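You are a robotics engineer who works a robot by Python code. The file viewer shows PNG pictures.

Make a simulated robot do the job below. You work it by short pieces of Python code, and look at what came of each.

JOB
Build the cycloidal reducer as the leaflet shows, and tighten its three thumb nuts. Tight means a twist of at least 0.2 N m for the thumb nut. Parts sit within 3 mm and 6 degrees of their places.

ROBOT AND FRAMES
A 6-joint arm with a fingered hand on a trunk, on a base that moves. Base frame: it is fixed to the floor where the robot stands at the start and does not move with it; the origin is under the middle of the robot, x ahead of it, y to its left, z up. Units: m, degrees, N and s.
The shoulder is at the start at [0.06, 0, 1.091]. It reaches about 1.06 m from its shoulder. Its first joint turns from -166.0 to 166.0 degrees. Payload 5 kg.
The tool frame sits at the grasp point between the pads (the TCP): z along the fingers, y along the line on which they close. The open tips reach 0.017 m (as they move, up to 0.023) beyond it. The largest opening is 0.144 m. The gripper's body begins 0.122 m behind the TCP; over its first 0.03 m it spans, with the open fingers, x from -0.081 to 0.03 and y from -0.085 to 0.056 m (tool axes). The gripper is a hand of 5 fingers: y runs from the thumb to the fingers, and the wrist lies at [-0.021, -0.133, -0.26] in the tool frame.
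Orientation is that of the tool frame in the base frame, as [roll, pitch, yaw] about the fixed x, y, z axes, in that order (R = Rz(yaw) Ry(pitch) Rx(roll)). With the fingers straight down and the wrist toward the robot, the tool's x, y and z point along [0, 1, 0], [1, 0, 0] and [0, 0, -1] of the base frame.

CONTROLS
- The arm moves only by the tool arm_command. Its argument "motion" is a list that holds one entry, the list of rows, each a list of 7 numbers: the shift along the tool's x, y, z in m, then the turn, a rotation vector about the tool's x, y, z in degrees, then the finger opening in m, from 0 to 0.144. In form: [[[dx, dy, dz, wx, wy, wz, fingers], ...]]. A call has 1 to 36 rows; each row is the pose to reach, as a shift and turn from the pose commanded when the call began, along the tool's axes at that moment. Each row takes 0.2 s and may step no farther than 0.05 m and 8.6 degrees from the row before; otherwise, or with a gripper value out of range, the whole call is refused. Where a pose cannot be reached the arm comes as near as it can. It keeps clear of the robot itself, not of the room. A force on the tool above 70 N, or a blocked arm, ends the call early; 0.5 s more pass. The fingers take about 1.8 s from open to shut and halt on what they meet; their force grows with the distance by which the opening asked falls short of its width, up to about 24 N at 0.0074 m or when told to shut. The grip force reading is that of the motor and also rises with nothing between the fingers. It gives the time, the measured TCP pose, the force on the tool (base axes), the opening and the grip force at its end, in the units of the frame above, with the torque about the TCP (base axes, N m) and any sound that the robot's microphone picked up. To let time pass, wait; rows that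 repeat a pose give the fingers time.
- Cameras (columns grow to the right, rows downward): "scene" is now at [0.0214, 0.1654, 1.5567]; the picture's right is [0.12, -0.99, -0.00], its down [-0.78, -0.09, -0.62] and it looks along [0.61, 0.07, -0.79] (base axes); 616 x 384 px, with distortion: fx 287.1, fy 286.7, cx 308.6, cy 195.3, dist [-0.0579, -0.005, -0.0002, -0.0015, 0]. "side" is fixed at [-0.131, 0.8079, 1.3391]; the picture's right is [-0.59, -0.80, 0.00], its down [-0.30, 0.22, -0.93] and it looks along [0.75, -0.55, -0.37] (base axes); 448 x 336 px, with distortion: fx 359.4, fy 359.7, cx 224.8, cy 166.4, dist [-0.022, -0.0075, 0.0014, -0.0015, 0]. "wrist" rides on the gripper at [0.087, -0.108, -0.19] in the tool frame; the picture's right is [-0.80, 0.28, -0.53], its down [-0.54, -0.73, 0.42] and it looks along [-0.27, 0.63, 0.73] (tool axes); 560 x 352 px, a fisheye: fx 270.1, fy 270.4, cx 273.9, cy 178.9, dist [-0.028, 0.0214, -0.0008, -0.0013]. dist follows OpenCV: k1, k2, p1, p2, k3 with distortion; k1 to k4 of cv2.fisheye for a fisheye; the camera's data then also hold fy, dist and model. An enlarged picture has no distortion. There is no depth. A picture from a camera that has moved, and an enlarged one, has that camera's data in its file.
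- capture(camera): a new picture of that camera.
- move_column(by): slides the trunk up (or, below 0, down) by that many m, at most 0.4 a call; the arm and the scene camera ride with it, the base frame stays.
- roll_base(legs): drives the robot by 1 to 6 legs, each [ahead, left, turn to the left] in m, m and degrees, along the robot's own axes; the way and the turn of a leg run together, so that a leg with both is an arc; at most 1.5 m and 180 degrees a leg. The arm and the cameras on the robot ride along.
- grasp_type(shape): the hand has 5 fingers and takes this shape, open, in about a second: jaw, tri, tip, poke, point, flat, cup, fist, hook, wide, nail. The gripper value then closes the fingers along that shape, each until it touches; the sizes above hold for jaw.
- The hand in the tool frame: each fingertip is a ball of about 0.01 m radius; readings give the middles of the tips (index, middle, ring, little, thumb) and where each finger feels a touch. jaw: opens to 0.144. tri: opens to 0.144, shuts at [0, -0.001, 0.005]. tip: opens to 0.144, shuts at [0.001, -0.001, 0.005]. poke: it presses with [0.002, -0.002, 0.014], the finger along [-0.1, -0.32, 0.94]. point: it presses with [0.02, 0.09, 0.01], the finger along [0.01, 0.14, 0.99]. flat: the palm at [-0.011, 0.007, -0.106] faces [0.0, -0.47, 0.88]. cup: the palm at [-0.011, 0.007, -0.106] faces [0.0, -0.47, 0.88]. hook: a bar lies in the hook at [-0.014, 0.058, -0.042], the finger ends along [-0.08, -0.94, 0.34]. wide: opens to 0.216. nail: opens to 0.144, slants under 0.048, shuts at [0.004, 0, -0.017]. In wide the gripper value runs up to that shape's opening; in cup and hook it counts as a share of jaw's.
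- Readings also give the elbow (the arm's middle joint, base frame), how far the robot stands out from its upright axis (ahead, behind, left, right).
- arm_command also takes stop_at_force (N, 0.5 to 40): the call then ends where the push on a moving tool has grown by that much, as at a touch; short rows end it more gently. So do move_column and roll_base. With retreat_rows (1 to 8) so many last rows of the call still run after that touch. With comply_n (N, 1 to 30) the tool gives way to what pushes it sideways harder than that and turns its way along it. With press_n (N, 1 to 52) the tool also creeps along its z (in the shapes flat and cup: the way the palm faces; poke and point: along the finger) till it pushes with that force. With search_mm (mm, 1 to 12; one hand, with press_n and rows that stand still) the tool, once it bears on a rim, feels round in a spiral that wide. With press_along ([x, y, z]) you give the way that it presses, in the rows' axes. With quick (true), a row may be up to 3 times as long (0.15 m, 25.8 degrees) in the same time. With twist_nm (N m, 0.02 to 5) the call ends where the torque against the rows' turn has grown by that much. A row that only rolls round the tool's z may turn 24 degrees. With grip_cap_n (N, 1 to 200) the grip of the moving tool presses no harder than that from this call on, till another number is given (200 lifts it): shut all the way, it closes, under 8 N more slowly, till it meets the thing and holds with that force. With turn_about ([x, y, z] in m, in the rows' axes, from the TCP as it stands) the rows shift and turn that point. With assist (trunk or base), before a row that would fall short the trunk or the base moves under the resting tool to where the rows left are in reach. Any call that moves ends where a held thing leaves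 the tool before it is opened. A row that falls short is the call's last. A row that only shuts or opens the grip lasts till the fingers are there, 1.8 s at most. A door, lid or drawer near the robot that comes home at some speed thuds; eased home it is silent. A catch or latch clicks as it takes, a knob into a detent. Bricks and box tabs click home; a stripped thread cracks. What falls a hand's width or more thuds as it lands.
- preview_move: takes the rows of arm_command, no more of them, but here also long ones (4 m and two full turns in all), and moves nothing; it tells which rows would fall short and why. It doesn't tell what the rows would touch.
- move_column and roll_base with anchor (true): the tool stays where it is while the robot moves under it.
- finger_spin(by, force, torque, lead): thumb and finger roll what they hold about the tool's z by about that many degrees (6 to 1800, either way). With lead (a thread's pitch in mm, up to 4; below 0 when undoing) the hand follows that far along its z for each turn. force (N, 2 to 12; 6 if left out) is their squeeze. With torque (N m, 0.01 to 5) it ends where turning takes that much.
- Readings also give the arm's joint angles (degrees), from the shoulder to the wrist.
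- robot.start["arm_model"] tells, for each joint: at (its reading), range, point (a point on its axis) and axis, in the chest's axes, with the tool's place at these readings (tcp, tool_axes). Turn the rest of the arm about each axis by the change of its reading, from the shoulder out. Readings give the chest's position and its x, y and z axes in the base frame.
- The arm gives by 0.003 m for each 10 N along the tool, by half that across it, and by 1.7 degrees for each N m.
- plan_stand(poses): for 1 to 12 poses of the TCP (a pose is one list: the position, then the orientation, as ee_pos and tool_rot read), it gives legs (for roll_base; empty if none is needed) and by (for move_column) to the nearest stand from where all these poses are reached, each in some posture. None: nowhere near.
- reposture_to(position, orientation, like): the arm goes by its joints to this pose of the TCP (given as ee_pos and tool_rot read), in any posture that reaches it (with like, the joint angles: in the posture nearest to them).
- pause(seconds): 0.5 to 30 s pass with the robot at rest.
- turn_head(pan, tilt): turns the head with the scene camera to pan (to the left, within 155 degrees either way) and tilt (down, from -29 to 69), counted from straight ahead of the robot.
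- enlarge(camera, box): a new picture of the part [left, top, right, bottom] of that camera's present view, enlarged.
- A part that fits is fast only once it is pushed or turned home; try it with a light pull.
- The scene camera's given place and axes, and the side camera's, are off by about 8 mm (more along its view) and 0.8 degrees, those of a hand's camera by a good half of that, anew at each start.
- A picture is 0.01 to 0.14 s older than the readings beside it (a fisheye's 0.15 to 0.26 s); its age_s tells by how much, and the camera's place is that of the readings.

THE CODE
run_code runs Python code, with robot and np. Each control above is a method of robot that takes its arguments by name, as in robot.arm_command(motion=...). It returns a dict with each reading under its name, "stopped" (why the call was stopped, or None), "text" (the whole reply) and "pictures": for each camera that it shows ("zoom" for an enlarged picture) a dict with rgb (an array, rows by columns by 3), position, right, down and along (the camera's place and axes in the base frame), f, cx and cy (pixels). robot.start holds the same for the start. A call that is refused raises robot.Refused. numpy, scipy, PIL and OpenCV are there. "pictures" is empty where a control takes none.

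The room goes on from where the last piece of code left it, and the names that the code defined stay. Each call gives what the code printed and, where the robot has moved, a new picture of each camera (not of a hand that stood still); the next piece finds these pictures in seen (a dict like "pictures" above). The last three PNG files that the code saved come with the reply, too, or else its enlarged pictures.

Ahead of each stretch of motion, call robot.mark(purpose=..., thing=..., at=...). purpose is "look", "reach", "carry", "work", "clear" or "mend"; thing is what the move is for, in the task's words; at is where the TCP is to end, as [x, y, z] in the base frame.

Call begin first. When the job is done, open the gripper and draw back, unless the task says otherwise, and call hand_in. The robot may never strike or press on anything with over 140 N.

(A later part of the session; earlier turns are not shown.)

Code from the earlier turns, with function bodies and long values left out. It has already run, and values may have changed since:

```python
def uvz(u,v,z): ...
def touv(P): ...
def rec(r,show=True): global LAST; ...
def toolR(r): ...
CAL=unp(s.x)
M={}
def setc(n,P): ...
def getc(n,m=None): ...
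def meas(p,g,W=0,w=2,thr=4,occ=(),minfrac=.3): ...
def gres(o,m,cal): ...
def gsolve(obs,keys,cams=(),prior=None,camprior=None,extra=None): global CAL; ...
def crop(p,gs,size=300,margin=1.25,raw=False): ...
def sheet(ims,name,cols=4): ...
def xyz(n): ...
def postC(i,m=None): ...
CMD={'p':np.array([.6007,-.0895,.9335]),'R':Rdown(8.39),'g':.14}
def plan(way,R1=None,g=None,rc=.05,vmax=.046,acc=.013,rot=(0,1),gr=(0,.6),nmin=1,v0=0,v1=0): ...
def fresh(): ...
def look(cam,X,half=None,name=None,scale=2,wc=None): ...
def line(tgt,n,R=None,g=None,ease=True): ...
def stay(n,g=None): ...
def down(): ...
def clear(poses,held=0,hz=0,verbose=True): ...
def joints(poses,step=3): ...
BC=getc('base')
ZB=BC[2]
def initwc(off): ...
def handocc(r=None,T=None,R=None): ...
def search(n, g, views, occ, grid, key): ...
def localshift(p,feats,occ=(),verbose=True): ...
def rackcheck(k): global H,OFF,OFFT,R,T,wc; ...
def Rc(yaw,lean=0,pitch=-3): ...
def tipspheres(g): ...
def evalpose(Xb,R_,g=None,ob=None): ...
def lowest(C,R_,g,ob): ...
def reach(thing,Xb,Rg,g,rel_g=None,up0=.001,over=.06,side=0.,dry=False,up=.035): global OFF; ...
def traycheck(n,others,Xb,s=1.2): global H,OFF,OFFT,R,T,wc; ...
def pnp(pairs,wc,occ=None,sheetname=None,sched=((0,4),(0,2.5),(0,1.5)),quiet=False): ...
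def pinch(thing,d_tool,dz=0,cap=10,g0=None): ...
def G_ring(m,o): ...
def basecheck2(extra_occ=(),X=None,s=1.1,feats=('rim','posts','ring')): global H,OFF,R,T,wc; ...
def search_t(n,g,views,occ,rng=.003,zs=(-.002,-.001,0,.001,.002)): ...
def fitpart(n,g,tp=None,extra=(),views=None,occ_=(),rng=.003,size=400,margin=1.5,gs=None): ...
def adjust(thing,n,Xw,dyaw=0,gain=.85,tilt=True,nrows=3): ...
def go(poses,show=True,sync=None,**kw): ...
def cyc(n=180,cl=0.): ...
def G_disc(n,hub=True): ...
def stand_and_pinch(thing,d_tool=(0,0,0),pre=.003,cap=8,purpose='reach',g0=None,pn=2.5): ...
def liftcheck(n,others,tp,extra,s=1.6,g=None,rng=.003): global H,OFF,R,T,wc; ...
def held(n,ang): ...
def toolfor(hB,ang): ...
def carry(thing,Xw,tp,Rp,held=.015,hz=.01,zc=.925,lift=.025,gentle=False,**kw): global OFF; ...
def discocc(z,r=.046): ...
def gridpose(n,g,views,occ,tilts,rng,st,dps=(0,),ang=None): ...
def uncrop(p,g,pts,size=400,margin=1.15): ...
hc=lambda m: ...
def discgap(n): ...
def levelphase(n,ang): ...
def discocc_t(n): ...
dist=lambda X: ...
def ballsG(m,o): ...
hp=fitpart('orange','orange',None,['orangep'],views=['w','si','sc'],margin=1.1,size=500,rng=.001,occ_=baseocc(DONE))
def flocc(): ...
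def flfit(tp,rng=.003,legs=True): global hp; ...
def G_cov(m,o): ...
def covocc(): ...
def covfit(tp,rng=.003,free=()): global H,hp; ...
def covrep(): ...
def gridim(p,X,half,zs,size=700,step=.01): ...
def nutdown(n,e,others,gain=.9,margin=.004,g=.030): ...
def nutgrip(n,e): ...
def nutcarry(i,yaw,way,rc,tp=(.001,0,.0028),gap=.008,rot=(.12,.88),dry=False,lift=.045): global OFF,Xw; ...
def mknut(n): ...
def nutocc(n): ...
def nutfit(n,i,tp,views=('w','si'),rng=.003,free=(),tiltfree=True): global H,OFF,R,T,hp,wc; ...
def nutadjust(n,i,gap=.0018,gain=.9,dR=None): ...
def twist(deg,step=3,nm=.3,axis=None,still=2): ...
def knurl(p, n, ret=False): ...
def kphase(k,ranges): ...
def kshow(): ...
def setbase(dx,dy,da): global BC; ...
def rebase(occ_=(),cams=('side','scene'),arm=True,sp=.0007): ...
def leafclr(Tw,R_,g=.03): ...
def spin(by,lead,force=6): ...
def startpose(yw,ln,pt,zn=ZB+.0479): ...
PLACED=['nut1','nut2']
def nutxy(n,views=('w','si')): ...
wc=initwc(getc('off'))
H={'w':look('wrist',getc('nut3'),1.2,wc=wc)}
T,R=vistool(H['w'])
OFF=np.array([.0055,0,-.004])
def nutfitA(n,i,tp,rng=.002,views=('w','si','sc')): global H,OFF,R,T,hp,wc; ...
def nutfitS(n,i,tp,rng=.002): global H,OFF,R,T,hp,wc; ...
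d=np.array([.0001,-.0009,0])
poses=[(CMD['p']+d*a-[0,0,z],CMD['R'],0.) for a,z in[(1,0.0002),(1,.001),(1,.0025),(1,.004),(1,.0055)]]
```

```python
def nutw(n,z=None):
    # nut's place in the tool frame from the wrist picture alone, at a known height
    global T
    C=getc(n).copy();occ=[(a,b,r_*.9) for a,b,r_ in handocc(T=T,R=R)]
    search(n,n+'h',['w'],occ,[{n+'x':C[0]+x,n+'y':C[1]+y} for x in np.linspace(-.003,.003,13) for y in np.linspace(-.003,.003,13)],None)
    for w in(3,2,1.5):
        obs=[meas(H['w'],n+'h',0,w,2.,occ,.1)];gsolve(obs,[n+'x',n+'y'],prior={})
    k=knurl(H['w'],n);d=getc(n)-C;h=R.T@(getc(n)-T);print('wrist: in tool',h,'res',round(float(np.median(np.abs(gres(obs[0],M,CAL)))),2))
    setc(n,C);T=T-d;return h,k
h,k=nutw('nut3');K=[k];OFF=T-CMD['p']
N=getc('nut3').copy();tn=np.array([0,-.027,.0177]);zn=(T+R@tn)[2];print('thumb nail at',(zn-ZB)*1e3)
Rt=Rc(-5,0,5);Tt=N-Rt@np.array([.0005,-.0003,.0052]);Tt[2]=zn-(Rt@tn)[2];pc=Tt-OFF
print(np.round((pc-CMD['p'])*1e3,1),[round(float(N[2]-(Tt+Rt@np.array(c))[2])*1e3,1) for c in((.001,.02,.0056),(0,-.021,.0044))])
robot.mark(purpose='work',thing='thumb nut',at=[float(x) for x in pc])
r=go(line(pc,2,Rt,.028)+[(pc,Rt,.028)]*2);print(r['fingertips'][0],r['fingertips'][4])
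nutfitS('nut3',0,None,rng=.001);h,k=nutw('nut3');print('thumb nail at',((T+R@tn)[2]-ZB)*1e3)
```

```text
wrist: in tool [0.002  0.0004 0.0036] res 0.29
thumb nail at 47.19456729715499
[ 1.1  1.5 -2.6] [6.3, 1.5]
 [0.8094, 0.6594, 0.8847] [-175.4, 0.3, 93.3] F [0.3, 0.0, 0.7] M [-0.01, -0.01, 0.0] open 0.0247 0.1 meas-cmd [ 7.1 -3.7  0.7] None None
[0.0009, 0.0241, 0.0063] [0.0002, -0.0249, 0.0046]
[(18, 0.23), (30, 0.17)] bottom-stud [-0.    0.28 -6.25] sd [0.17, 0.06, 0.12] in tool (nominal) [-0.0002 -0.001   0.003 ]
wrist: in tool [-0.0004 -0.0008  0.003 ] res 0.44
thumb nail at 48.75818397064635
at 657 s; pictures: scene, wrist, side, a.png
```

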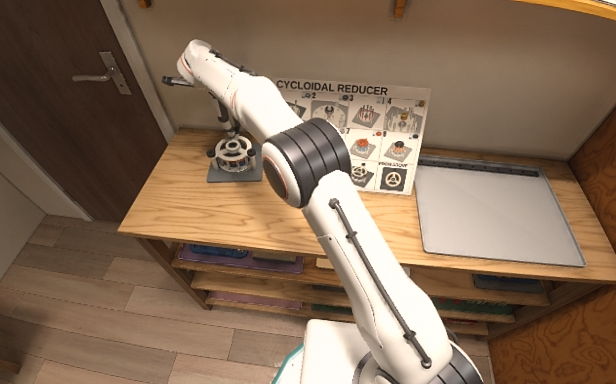

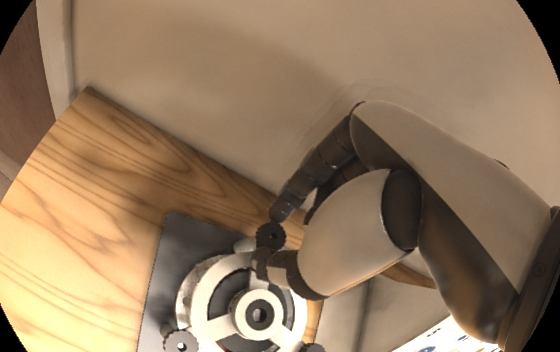

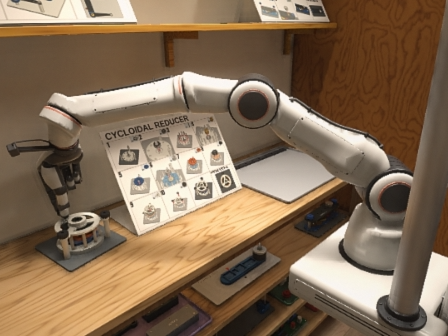

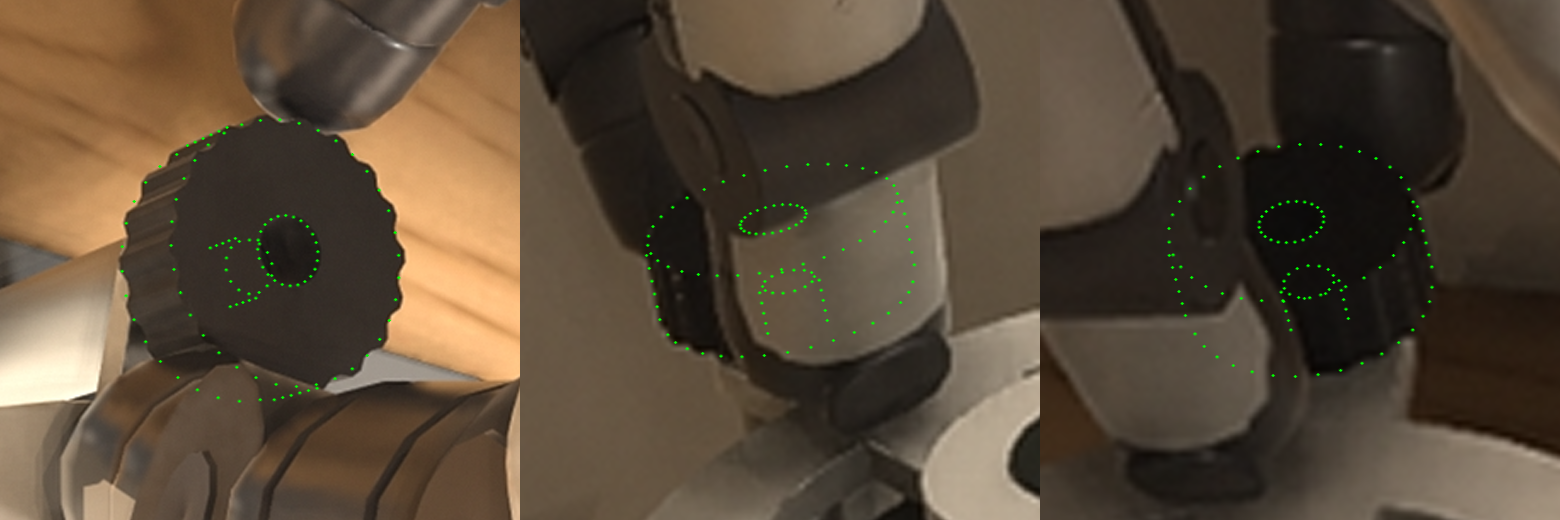

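```python
d=CMD['R']@np.array([-.0005,-.0004,0]);tgt=CMD['p']+[d[0],d[1],-.0016]
robot.mark(purpose='work',thing='thumb nut',at=[float(x) for x in tgt])
r=go([(tgt,CMD['R'],.028)]*2)
nutfitS('nut3',0,None,rng=.001);h,k=nutw('nut3');K=[k];print('thumb nail at',((T+R@tn)[2]-ZB)*1e3)
```

```text
[0.8086, 0.6586, 0.8815] [-175.5, 0.3, 93.3] F [0.7, -1.0, -0.3] M [-0.01, -0.01, 0.01] open 0.0246 0.0 meas-cmd [ 6.6 -3.9 -0.9] None None
[(16, 0.35), (30, 0.26)] bottom-stud [ 0.14  0.27 -6.17] sd [0.18, 0.07, 0.15] in tool (nominal) [ 0.0005 -0.0003 -0.0004]
wrist: in tool [ 0.0012 -0.0011 -0.0003] res 0.26
thumb nail at 45.50875861753789
at 658 s; pictures: scene, wrist, side, a.png
```

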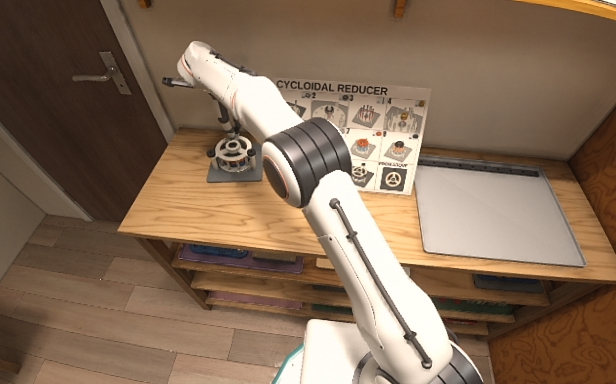

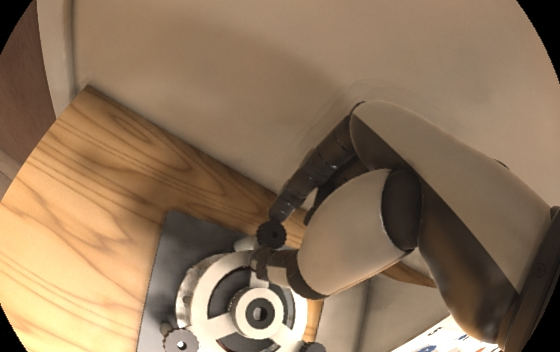

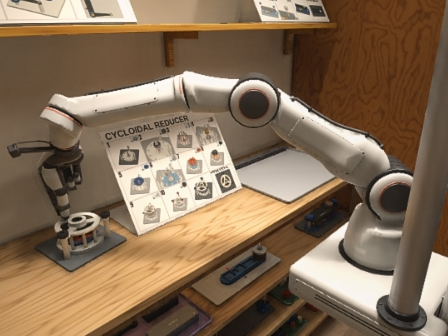

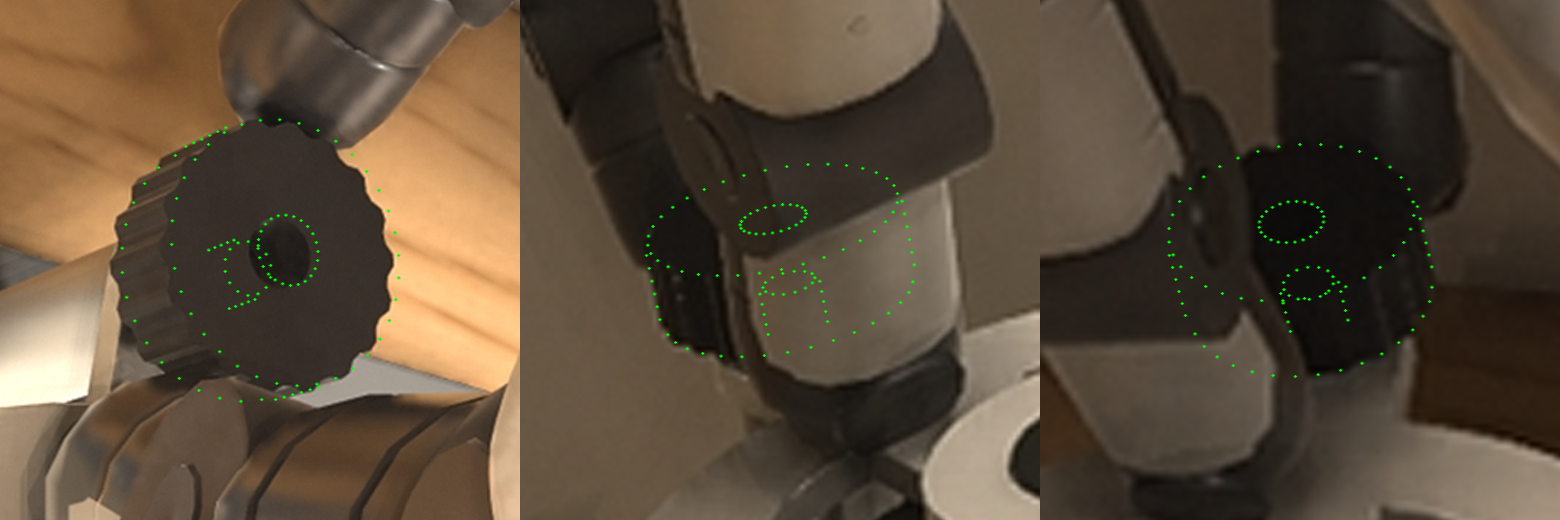

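```python
def spinT(by,force=12):
    robot.mark(purpose='work',thing='thumb nut',at=[float(x) for x in CMD['p']])
    r=rec(robot.finger_spin(by=by,force=force),False)
    print({k:r.get(k) for k in('stopped','t','ee_pos','tool_rot','contact_force','moment','opening','fingers rolled','strokes','touch','sound')},r['fingertips'][0],r['fingertips'][4]);CMD['g']=r['opening'];return r
r=spinT(300)
nutfitS('nut3',0,None,rng=.001);h,k=nutw('nut3');K.append(k);kshow();print([kphase(k,[(280,360),(60,140)]) for k in K])
```

```text
{'stopped': 'it turns too hard, or the strokes slip, at about 0.16 N m', 't': 664.9, 'ee_pos': [0.8088, 0.6588, 0.8813], 'tool_rot': [-175.5, 0.3, 93.3], 'contact_force': [-0.1, 0.1, -0.7], 'moment': [-0.02, 0.02, 0.0], 'opening': 0.0297, 'fingers rolled': 83.0, 'strokes': 2, 'touch': None, 'sound': None} [0.0018, 0.027, 0.0075] [0.0009, -0.0278, 0.0043]
  SHIFT scene [ 0.3  -0.66] 0.12
[(14, 0.19), (41, 0.19)] bottom-stud [-0.08  0.26 -6.35] sd [0.15, 0.06, 0.12] in tool (nominal) [ 0.0004 -0.0007 -0.0004]
wrist: in tool [ 0.0007 -0.0002 -0.0004] res 0.45
[[np.float64(9.6), np.float64(10.7)], [np.float64(6.3), np.float64(7.9)]]
at 665 s; pictures: scene, wrist, side, a.png, b.png
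```

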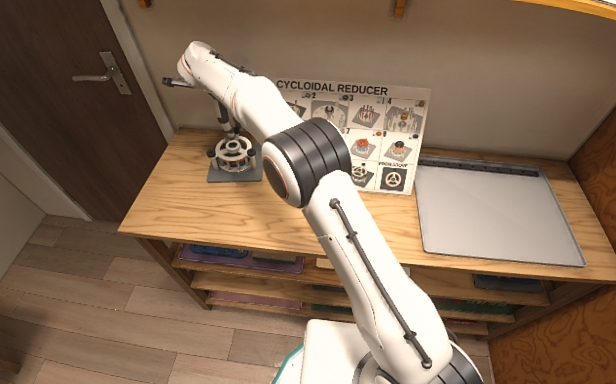

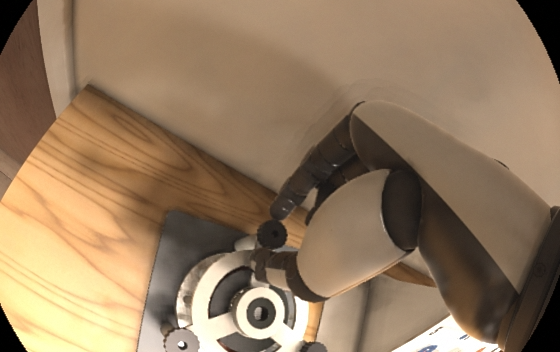

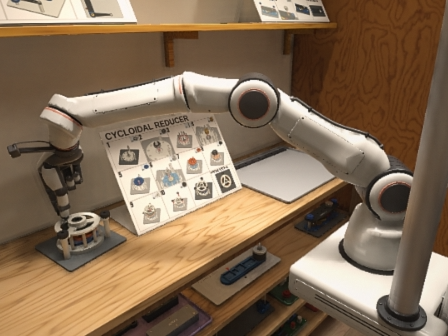

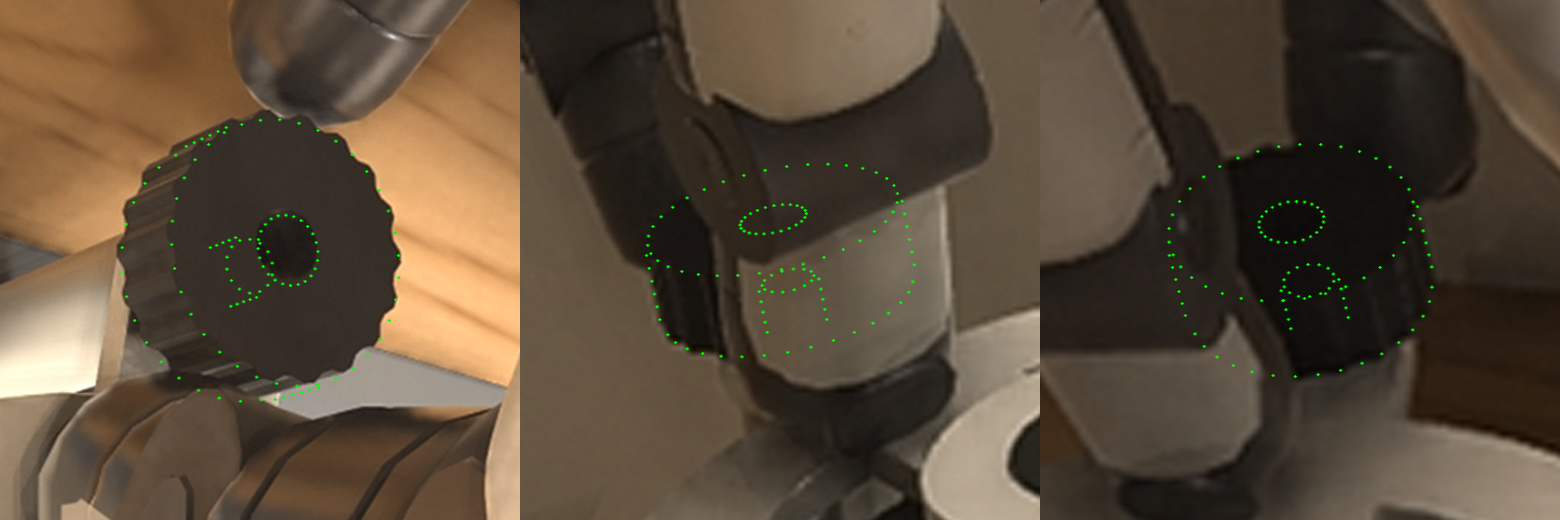

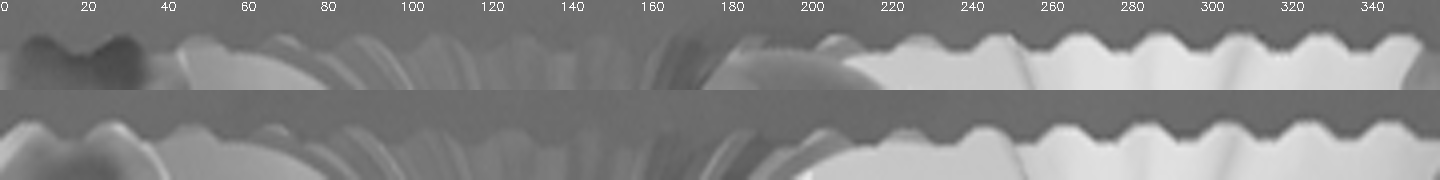

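```python
robot.mark(purpose='work',thing='thumb nut',at=[float(x) for x in CMD['p']-[0,0,.001]])
z0=LAST['ee_pos'][2]
r=go(stay(3,.028),press_n=1.5,press_along=down());print('sank',round((z0-r['ee_pos'][2])*1e3,1),r['fingertips'][0],r['fingertips'][4])
nutfitS('nut3',0,None,rng=.001);h,k=nutw('nut3')
```

```text
[0.8091, 0.6588, 0.8812] [-175.4, 0.3, 93.3] F [-0.8, -0.7, 3.5] M [0.0, 0.07, 0.0] open 0.0283 0.0 meas-cmd [ 7.1 -3.7  0. ] None None
sank 0.1 [0.0016, 0.024, 0.0056] [0.0005, -0.0254, 0.0044]
[(14, 0.23), (33, 0.25)] bottom-stud [-0.11  0.26 -6.35] sd [0.17, 0.06, 0.12] in tool (nominal) [ 0.0004 -0.0011 -0.0004]
wrist: in tool [ 0.0011 -0.0007 -0.0005] res 0.37
at 666 s; pictures: scene, wrist, side, a.png
```

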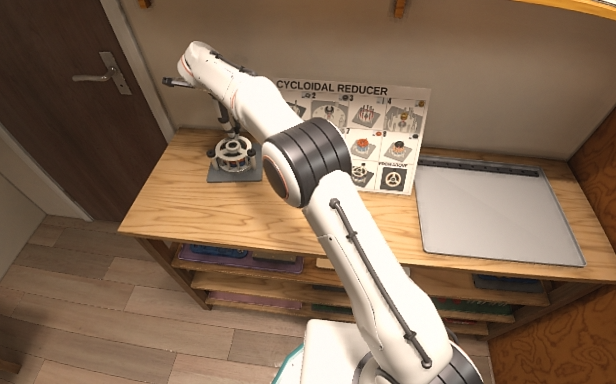

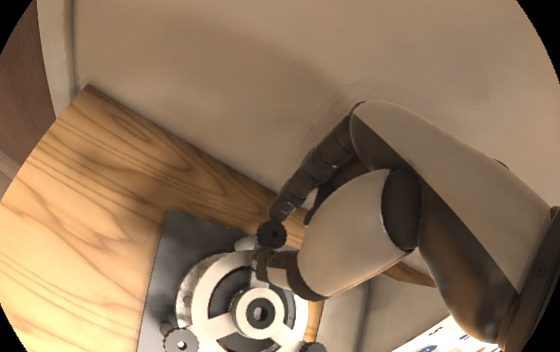

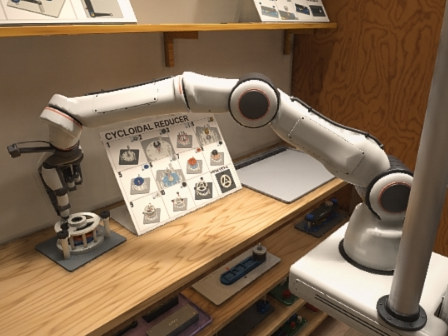

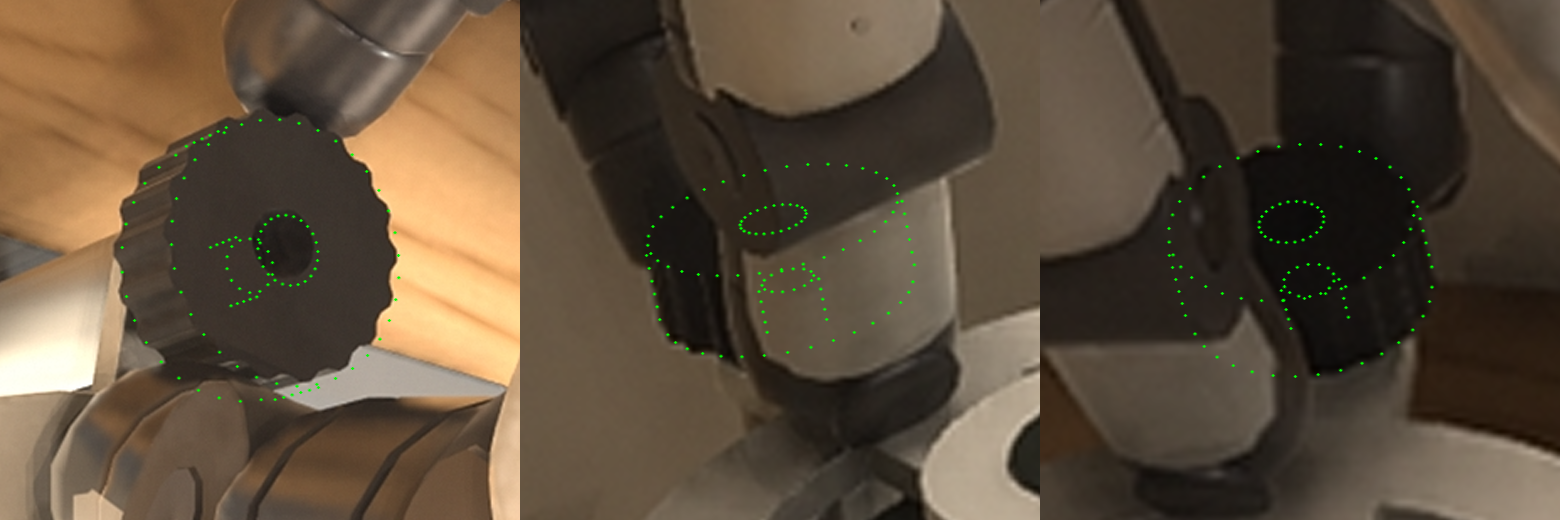

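```python
K.append(k)
r=spinT(120)
nutfitS('nut3',0,None,rng=.001);h,k=nutw('nut3');K.append(k);kshow();print([kphase(k,[(280,360),(60,140)]) for k in K])
```

```text
{'stopped': 'it turns too hard, or the strokes slip, at about 0.29 N m', 't': 672.6, 'ee_pos': [0.8085, 0.6589, 0.8812], 'tool_rot': [-175.3, 0.3, 93.3], 'contact_force': [-0.9, 0.0, 3.8], 'moment': [0.03, 0.11, 0.02], 'opening': 0.0226, 'fingers rolled': 69.0, 'strokes': 2, 'touch': None, 'sound': None} [0.0013, 0.0238, 0.0069] [0.0005, -0.027, 0.0051]
  SHIFT scene [ 0.36 -0.64] 0.15
[(15, 0.13), (42, 0.26)] bottom-stud [-0.05  0.33 -6.47] sd [0.16, 0.07, 0.12] in tool (nominal) [ 0.0003 -0.0004 -0.0004]
wrist: in tool [ 0.0008 -0.0001 -0.0004] res 0.18
[[np.float64(9.6), np.float64(10.7)], [np.float64(6.3), np.float64(7.9)], [np.float64(6.6), np.float64(7.3)], [np.float64(7.4), np.float64(8.8)]]
at 673 s; pictures: scene, wrist, side, a.png, b.png
```

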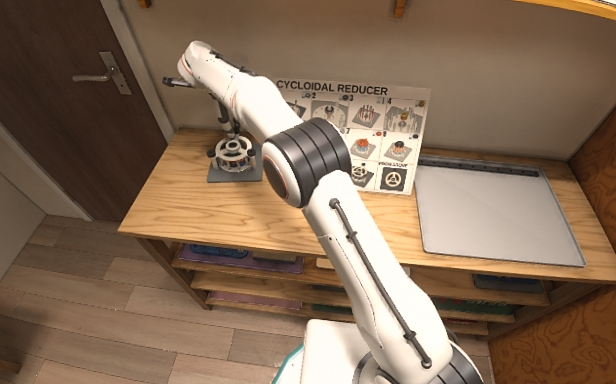

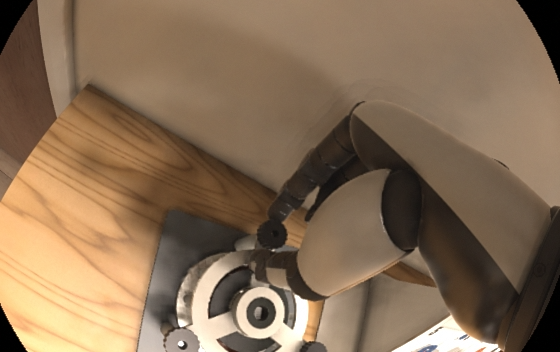

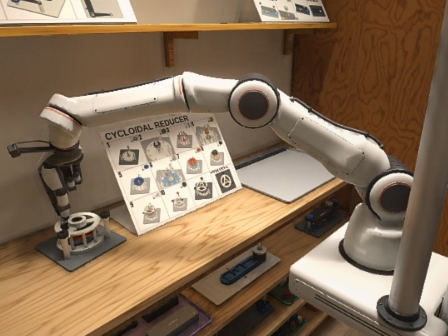

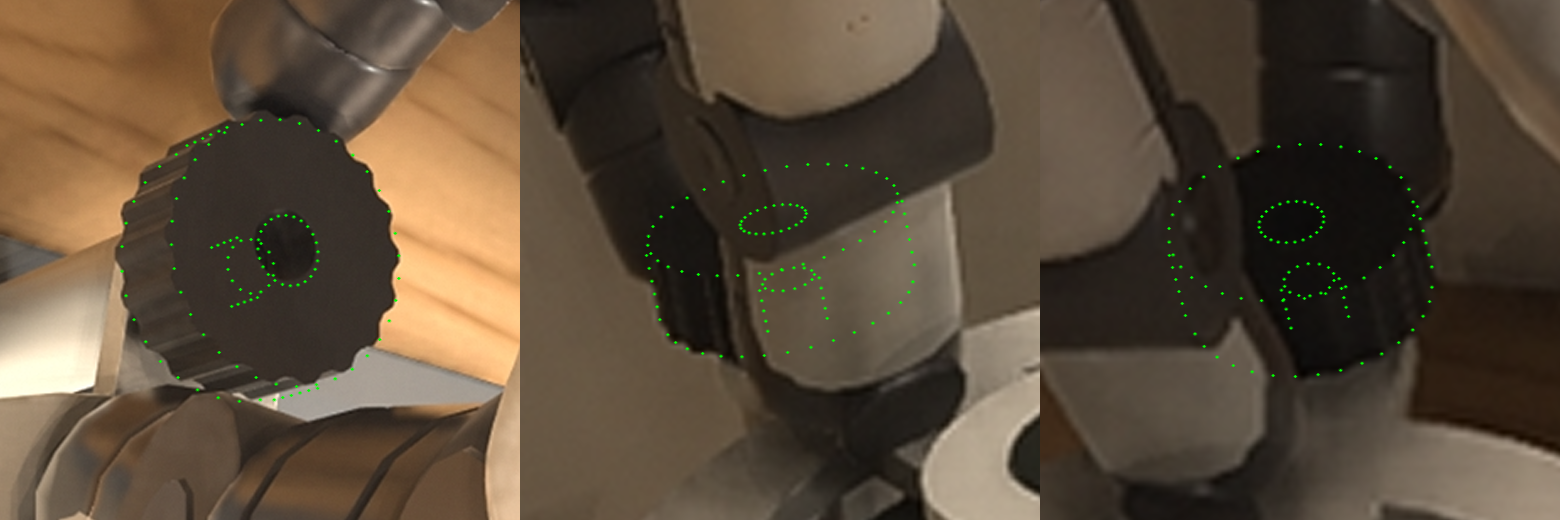

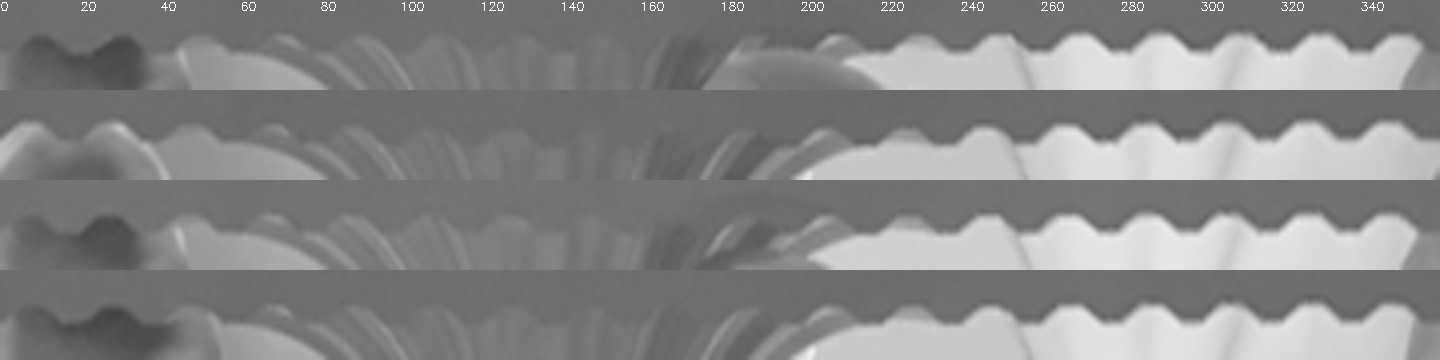

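```python
import inspect
robot.mark(purpose='work',thing='thumb nut',at=[float(x) for x in CMD['p']+np.array([0,0,.001])])
r=go(line(CMD['p']+np.array([0,0,.001]),1))
r=spinT(60)
print(r['text'])
```

```text
[0.8089, 0.6585, 0.8814] [-175.2, 0.3, 93.3] F [0.8, 1.1, 3.1] M [0.0, 0.08, 0.0] open 0.0225 0.1 meas-cmd [ 6.9 -4.  -0.8] [[0.0003, 0.0139, 0.0075], None, None, None, None] None
{'stopped': 'it turns too hard, or the strokes slip, at about 0.24 N m', 't': 680.7, 'ee_pos': [0.8086, 0.6589, 0.8817], 'tool_rot': [-175.4, 0.3, 93.3], 'contact_force': [0.0, 0.2, 0.8], 'moment': [-0.01, 0.02, -0.03], 'opening': 0.0267, 'fingers rolled': 44.0, 'strokes': 2, 'touch': None, 'sound': None} [0.0069, 0.0233, 0.0072] [-0.0058, -0.0252, 0.0036]
t: 680.7
ee_pos: [0.8086, 0.6589, 0.8817]
tool_rot: [-175.4, 0.3, 93.3]
contact_force: [0.0, 0.2, 0.8]
mean force: [1.01, 0.9, 2.09]
moment: [-0.01, 0.02, -0.03]
opening: 0.0267
grasp_force: 0.2
shape: tip
fingertips: [[0.0069, 0.0233, 0.0072], [-0.0124, 0.0002, -0.0638], [-0.0345, -0.0107, -0.0798], [-0.0526, -0.0096, -0.0898], [-0.0058, -0.0252, 0.0036]]
joint angles: [-41.3, 51.2, 0.0, 49.5, -46.1, 69.0, 37.3]
elbow: [0.4334, 0.3173, 1.1953]
trunk travel left (down, up): [-0.41, 0.18]
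robot x, y, heading: [0.1788, 0.0818, 8.2]
stands out: [0.778, 0.319, 0.597, 0.319]
chest position: [0.1781, 0.081, 1.0009]
chest axes: [[0.9893, 0.1459, -0.0013], [-0.1459, 0.9893, -0.0019], [0.001, 0.002, 1.0]]
head pan, tilt: [6.8, 51.7]
fingers rolled: 44.0
strokes: 2
stopped: it turns too hard, or the strokes slip, at about 0.24 N m
at 681 s; pictures: scene, wrist, side
```

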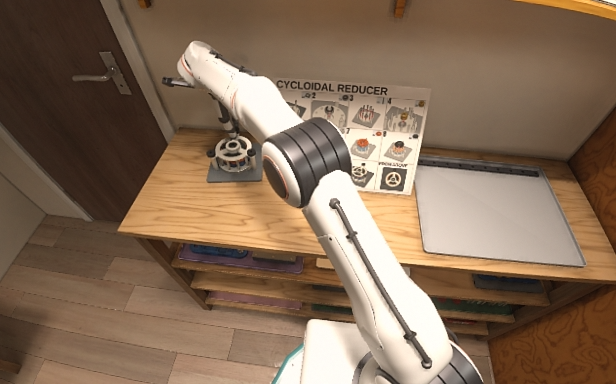

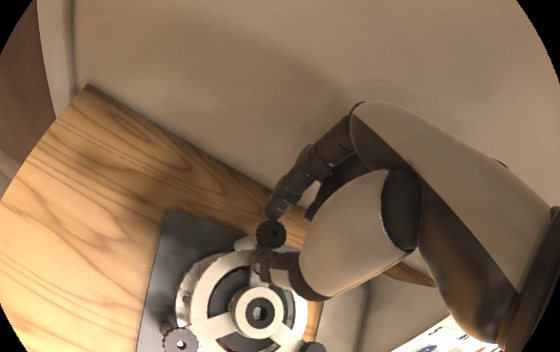

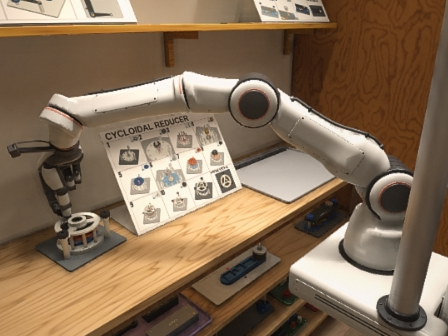

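```python
nutfitS('nut3',0,None,rng=.001)
h,k=nutw('nut3'); K.append(k); kshow()
for kk in K[-4:]: print(kphase(kk,[(280,360),(60,140)]))
```

```text
SHIFT scene [ 0.21 -0.63] 0.12
[(32, 0.29), (24, 0.21)] bottom-stud [ 0.1   0.3  -6.35] sd [0.17, 0.07, 0.11] in tool (nominal) [ 0.0003 -0.0003  0.    ]
wrist: in tool [ 0.0013 -0.0004  0.    ] res 0.41
[np.float64(6.3), np.float64(7.9)]
[np.float64(6.6), np.float64(7.3)]
[np.float64(7.4), np.float64(8.8)]
[np.float64(6.1), np.float64(7.1)]
at 681 s; pictures: a.png, b.png
```

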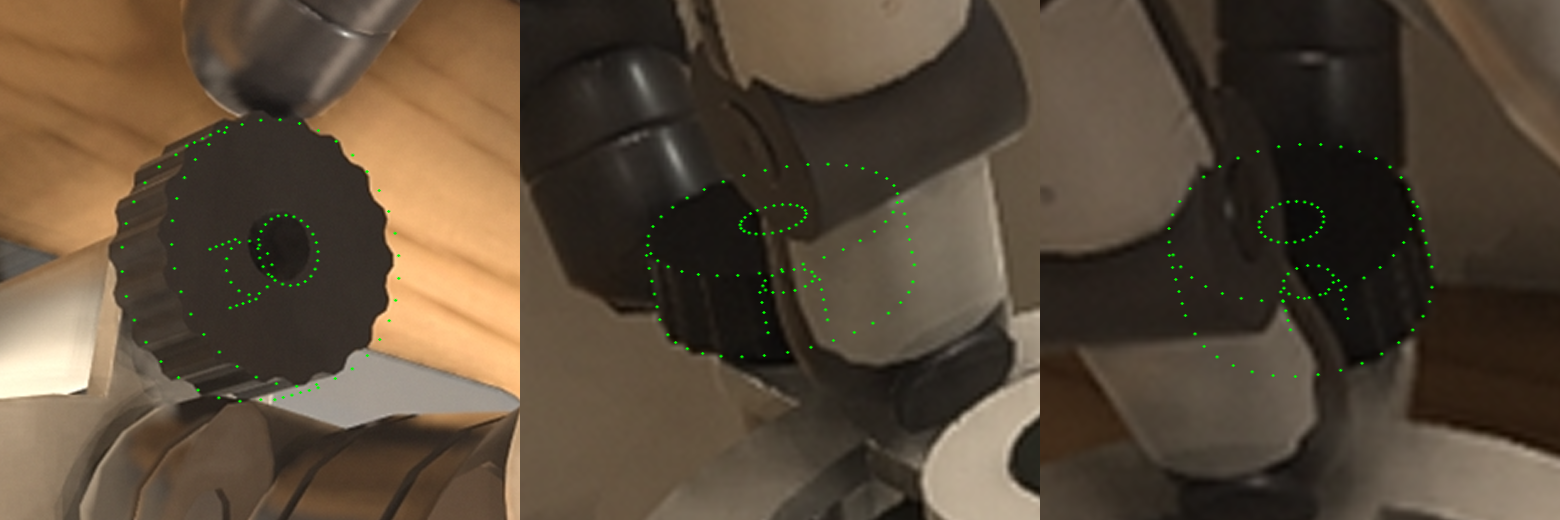

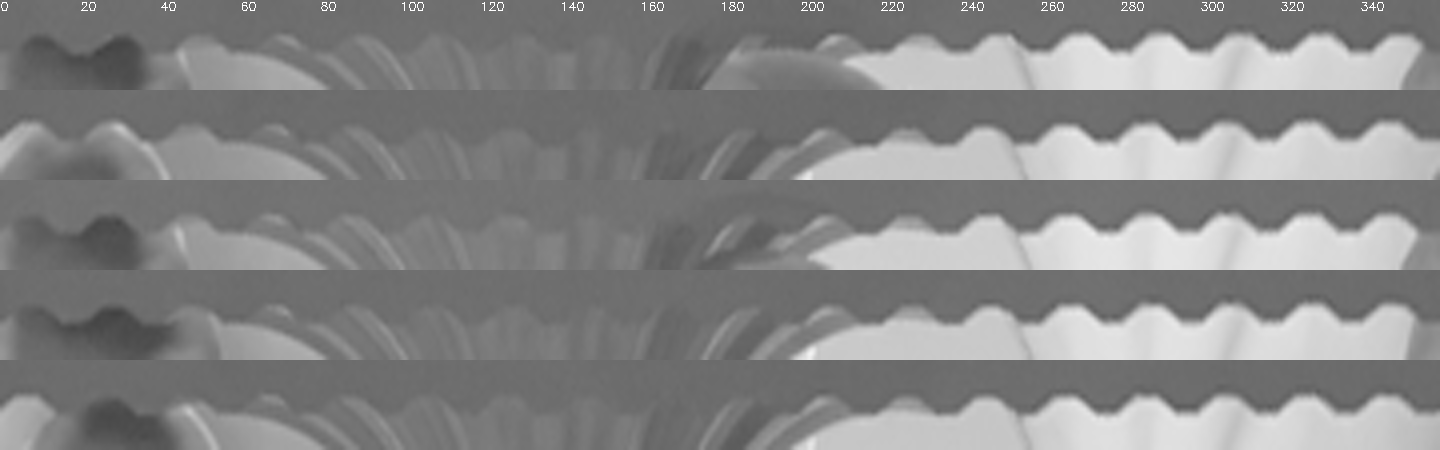

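```python
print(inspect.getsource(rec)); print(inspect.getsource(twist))
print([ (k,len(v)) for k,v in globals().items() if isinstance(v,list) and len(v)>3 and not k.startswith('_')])
print(len(K),[kphase(kk,[(280,360),(60,140)]) for kk in K])
```

```text
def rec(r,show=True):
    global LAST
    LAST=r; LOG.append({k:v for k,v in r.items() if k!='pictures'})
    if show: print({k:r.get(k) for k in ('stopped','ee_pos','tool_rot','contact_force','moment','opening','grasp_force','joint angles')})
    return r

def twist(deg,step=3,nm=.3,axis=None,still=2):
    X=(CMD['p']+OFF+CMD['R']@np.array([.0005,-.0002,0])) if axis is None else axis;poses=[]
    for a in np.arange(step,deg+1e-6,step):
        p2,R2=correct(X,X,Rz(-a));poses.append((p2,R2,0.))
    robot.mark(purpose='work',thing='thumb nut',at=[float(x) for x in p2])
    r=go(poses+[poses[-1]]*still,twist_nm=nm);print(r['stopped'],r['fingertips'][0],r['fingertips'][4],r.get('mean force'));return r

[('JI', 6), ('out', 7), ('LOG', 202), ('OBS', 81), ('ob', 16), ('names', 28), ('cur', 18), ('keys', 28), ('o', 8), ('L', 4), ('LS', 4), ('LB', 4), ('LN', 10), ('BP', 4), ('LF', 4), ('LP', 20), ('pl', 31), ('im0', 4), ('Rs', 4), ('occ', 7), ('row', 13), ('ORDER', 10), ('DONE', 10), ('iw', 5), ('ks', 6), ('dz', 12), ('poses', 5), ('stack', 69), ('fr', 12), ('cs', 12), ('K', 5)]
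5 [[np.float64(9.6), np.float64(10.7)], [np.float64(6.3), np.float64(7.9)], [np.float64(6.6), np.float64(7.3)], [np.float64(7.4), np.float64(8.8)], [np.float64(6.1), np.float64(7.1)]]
at 681 s; pictures: none, as the robot has not moved
```

```python
print(touv(CMD['p']),OFF)
p0=CMD['p'].copy()
for tgt in [(0.69,0.45,0.98),(0.66,0.50,1.0),(0.64,0.46,1.0)]:
    poses=plan([p0+np.array([0,0,.07]),uvz(*tgt)],R1=CMD['R'],g=.034,rc=.03,gr=(0,.12))
    print(tgt,len(poses)); clear(poses); joints(poses)
for p,R_,g in poses[:7]: print(np.round((p-p0)*1e3,1),round(g,4))
```

```text
[0.8887 0.5406 0.8822] [ 0.0102 -0.0032 -0.0028]
(0.69, 0.45, 0.98) 10
clear leaflet 0.027 (row 4, sphere 0) wall 0.017 right 0.954
J6 min 66, J4 44..97, max step [ 2.  9. 13.  1.  4.  5.] err 0.0 end [-49.  11.  97. -49.  66.  50.]
(0.66, 0.5, 1.0) 10
clear leaflet 0.043 (row 3, sphere 0) wall 0.017 right 1.004
J6 min 71, J4 43..91, max step [ 3.  8. 12.  1.  4.  5.] err 0.0 end [-55.  14.  91. -52.  73.  52.]
(0.64, 0.46, 1.0) 11
clear leaflet 0.034 (row 14, sphere 0) wall 0.017 right 0.964
J6 min 69, J4 43..100, max step [ 2.  8. 12.  1.  4.  5.] err 0.0 end [-54.   7. 100. -51.  71.  53.]
[0.  0.  7.2] 0.0322
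[ 0.   0.  26.3] 0.034
[-2.9 -1.4 57. ] 0.034
[-34.3 -16.9  77. ] 0.034
[-71.7 -35.3  84.6] 0.034
[-109.1  -53.7   92.2] 0.034
[-146.5  -72.1   99.8] 0.034
at 681 s; pictures: none, as the robot has not moved
```

```python
tgt=uvz(0.66,0.50,1.0)
poses=plan([p0+np.array([0,0,.07]),tgt],R1=CMD['R'],g=.08,rc=.03,gr=(.3,.9))
for p,R_,g in poses: print(np.round((p-p0)*1e3,1),round(g,4))
robot.mark(purpose='clear',thing='thumb nut',at=[float(x) for x in tgt])
r=go(poses)
```

```text
[0.  0.  7.5] 0.0267
[ 0.   0.  27.6] 0.0267
[-4.2 -1.4 59.6] 0.0267
[-40.5 -13.4  78.8] 0.0356
[-81.8 -27.1  87.7] 0.0445
[-123.1  -40.8   96.7] 0.0534
[-164.5  -54.5  105.6] 0.0622
[-194.8  -64.5  112.2] 0.0711
[-213.5  -70.7  116.3] 0.08
[-220.5  -73.   117.8] 0.08
 [0.5881, 0.5864, 0.9966] [-175.6, 0.3, 93.3] F [-0.2, -0.1, -0.6] M [0.0, -0.01, 0.01] open 0.0754 0.0 meas-cmd [ 6.7 -3.1 -3.4] None None
at 683 s; pictures: scene, wrist, side
```

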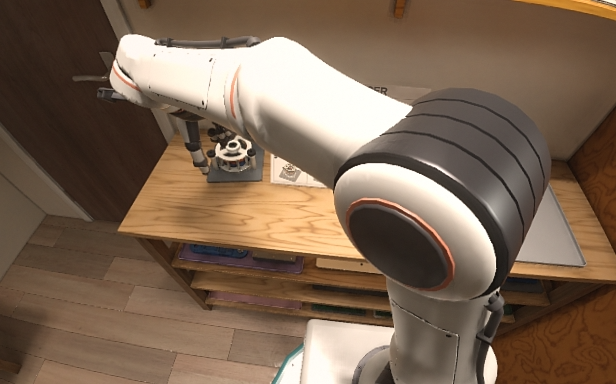

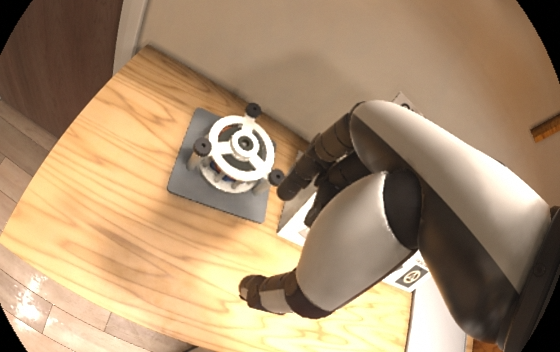

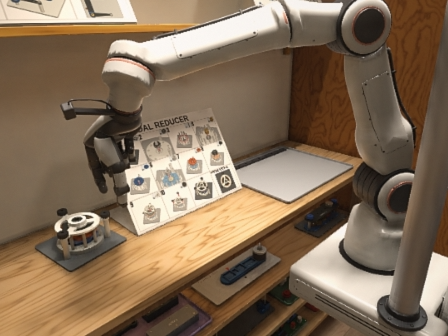

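```python
from PIL import Image
a=robot.enlarge(camera='wrist',box=[165,90,305,230])['pictures']['zoom']['rgb']
b=robot.enlarge(camera='side',box=[30,190,130,275])['pictures']['zoom']['rgb']
c=robot.enlarge(camera='scene',box=[195,118,275,190])['pictures']['zoom']['rgb']
for n,im in zip('abc',(a,b,c)):
    I=Image.fromarray(np.asarray(im).astype('uint8')); s=800/I.height; I.resize((int(I.width*s),800),Image.LANCZOS).save(n+'.png')
```

```text
at 683 s; pictures: a.png, b.png, c.png
```

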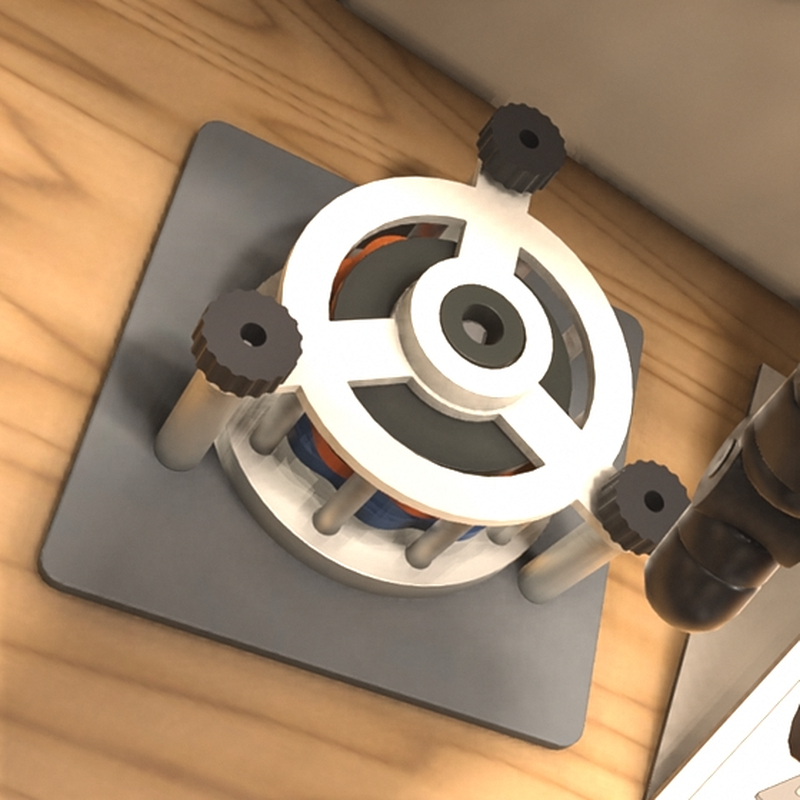

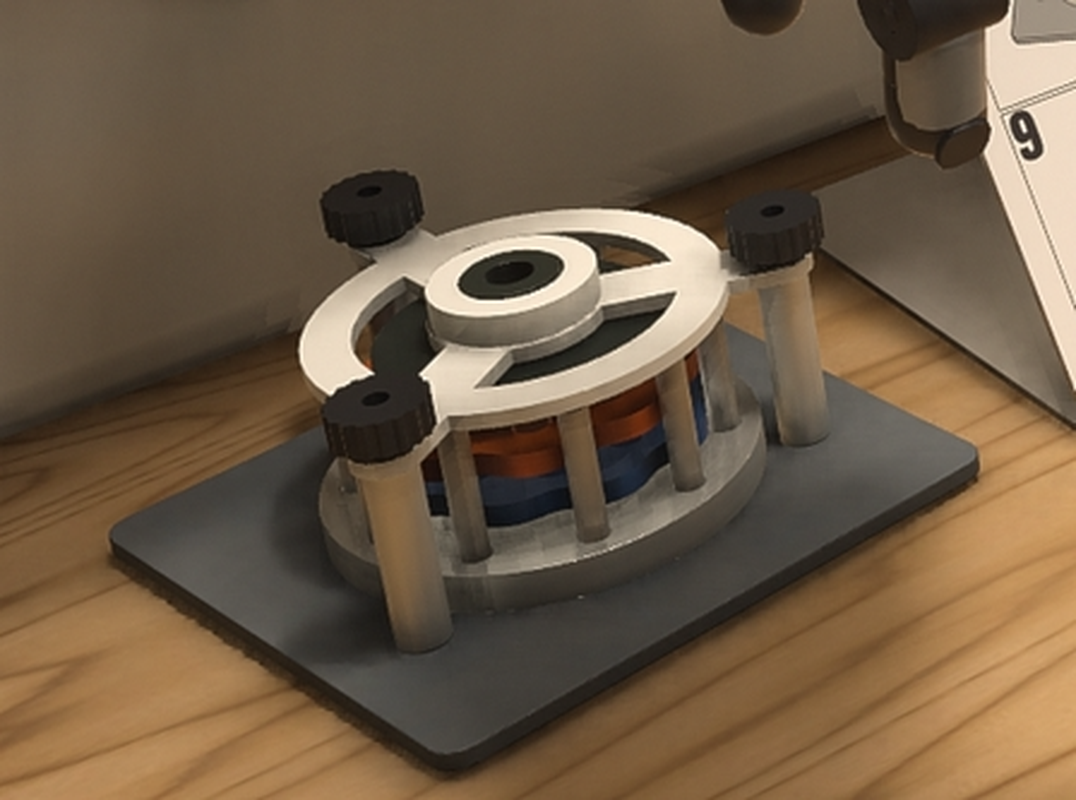

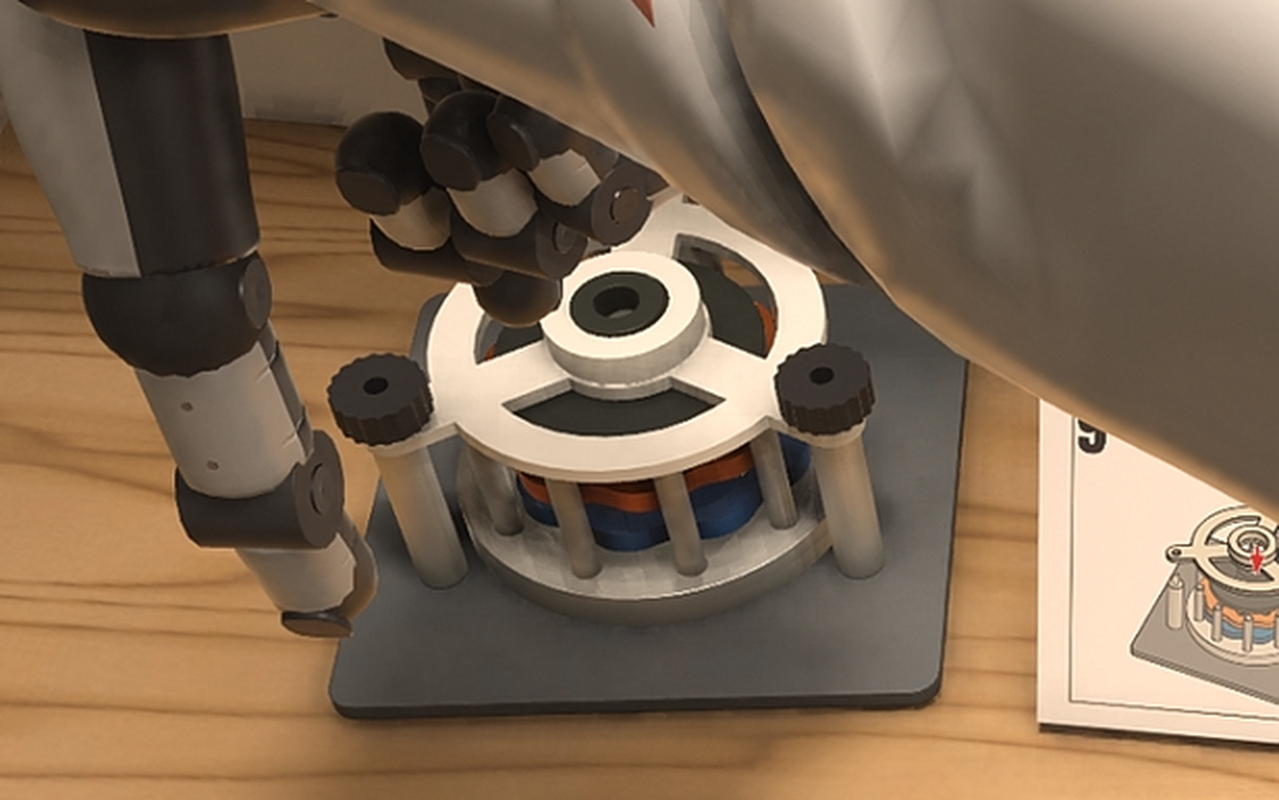

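```python
ims=[]
for box in ([52,201,76,219],[52,220,76,238],[90,203,114,221]):
    im=robot.enlarge(camera='side',box=box)['pictures']['zoom']['rgb']
    im=np.clip(255*(np.asarray(im)/255.)**.55,0,255).astype('uint8')
    ims.append(np.asarray(Image.fromarray(im).resize((560,420),Image.LANCZOS)))
Image.fromarray(np.hstack(ims)).save('a.png')
```

```text
at 683 s; pictures: a.png
```

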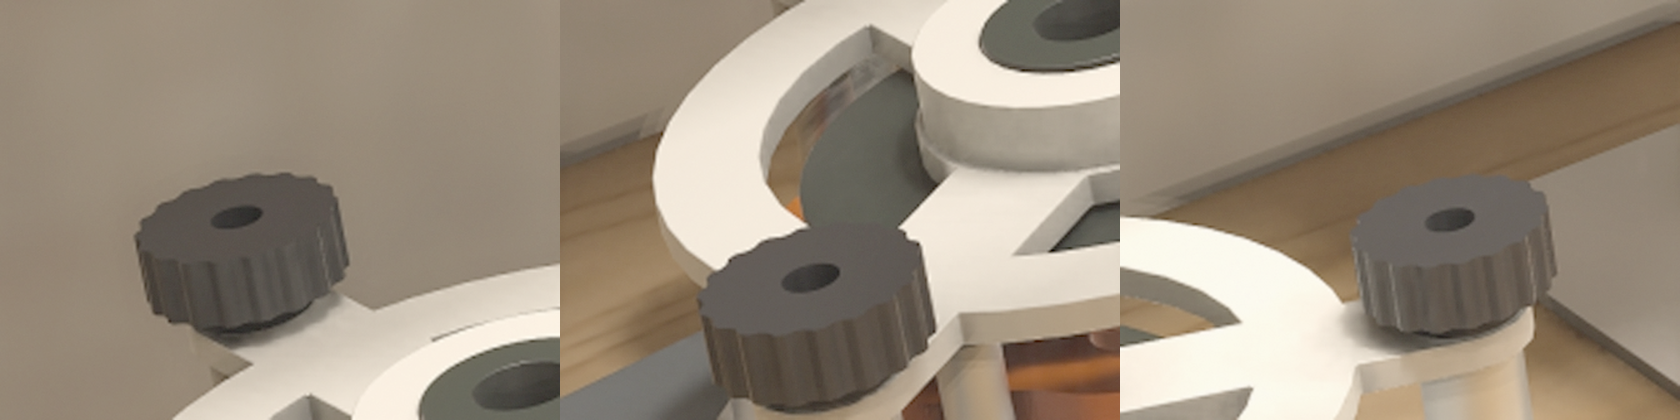

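Request:
hand_in()

```text
Handed in.
```

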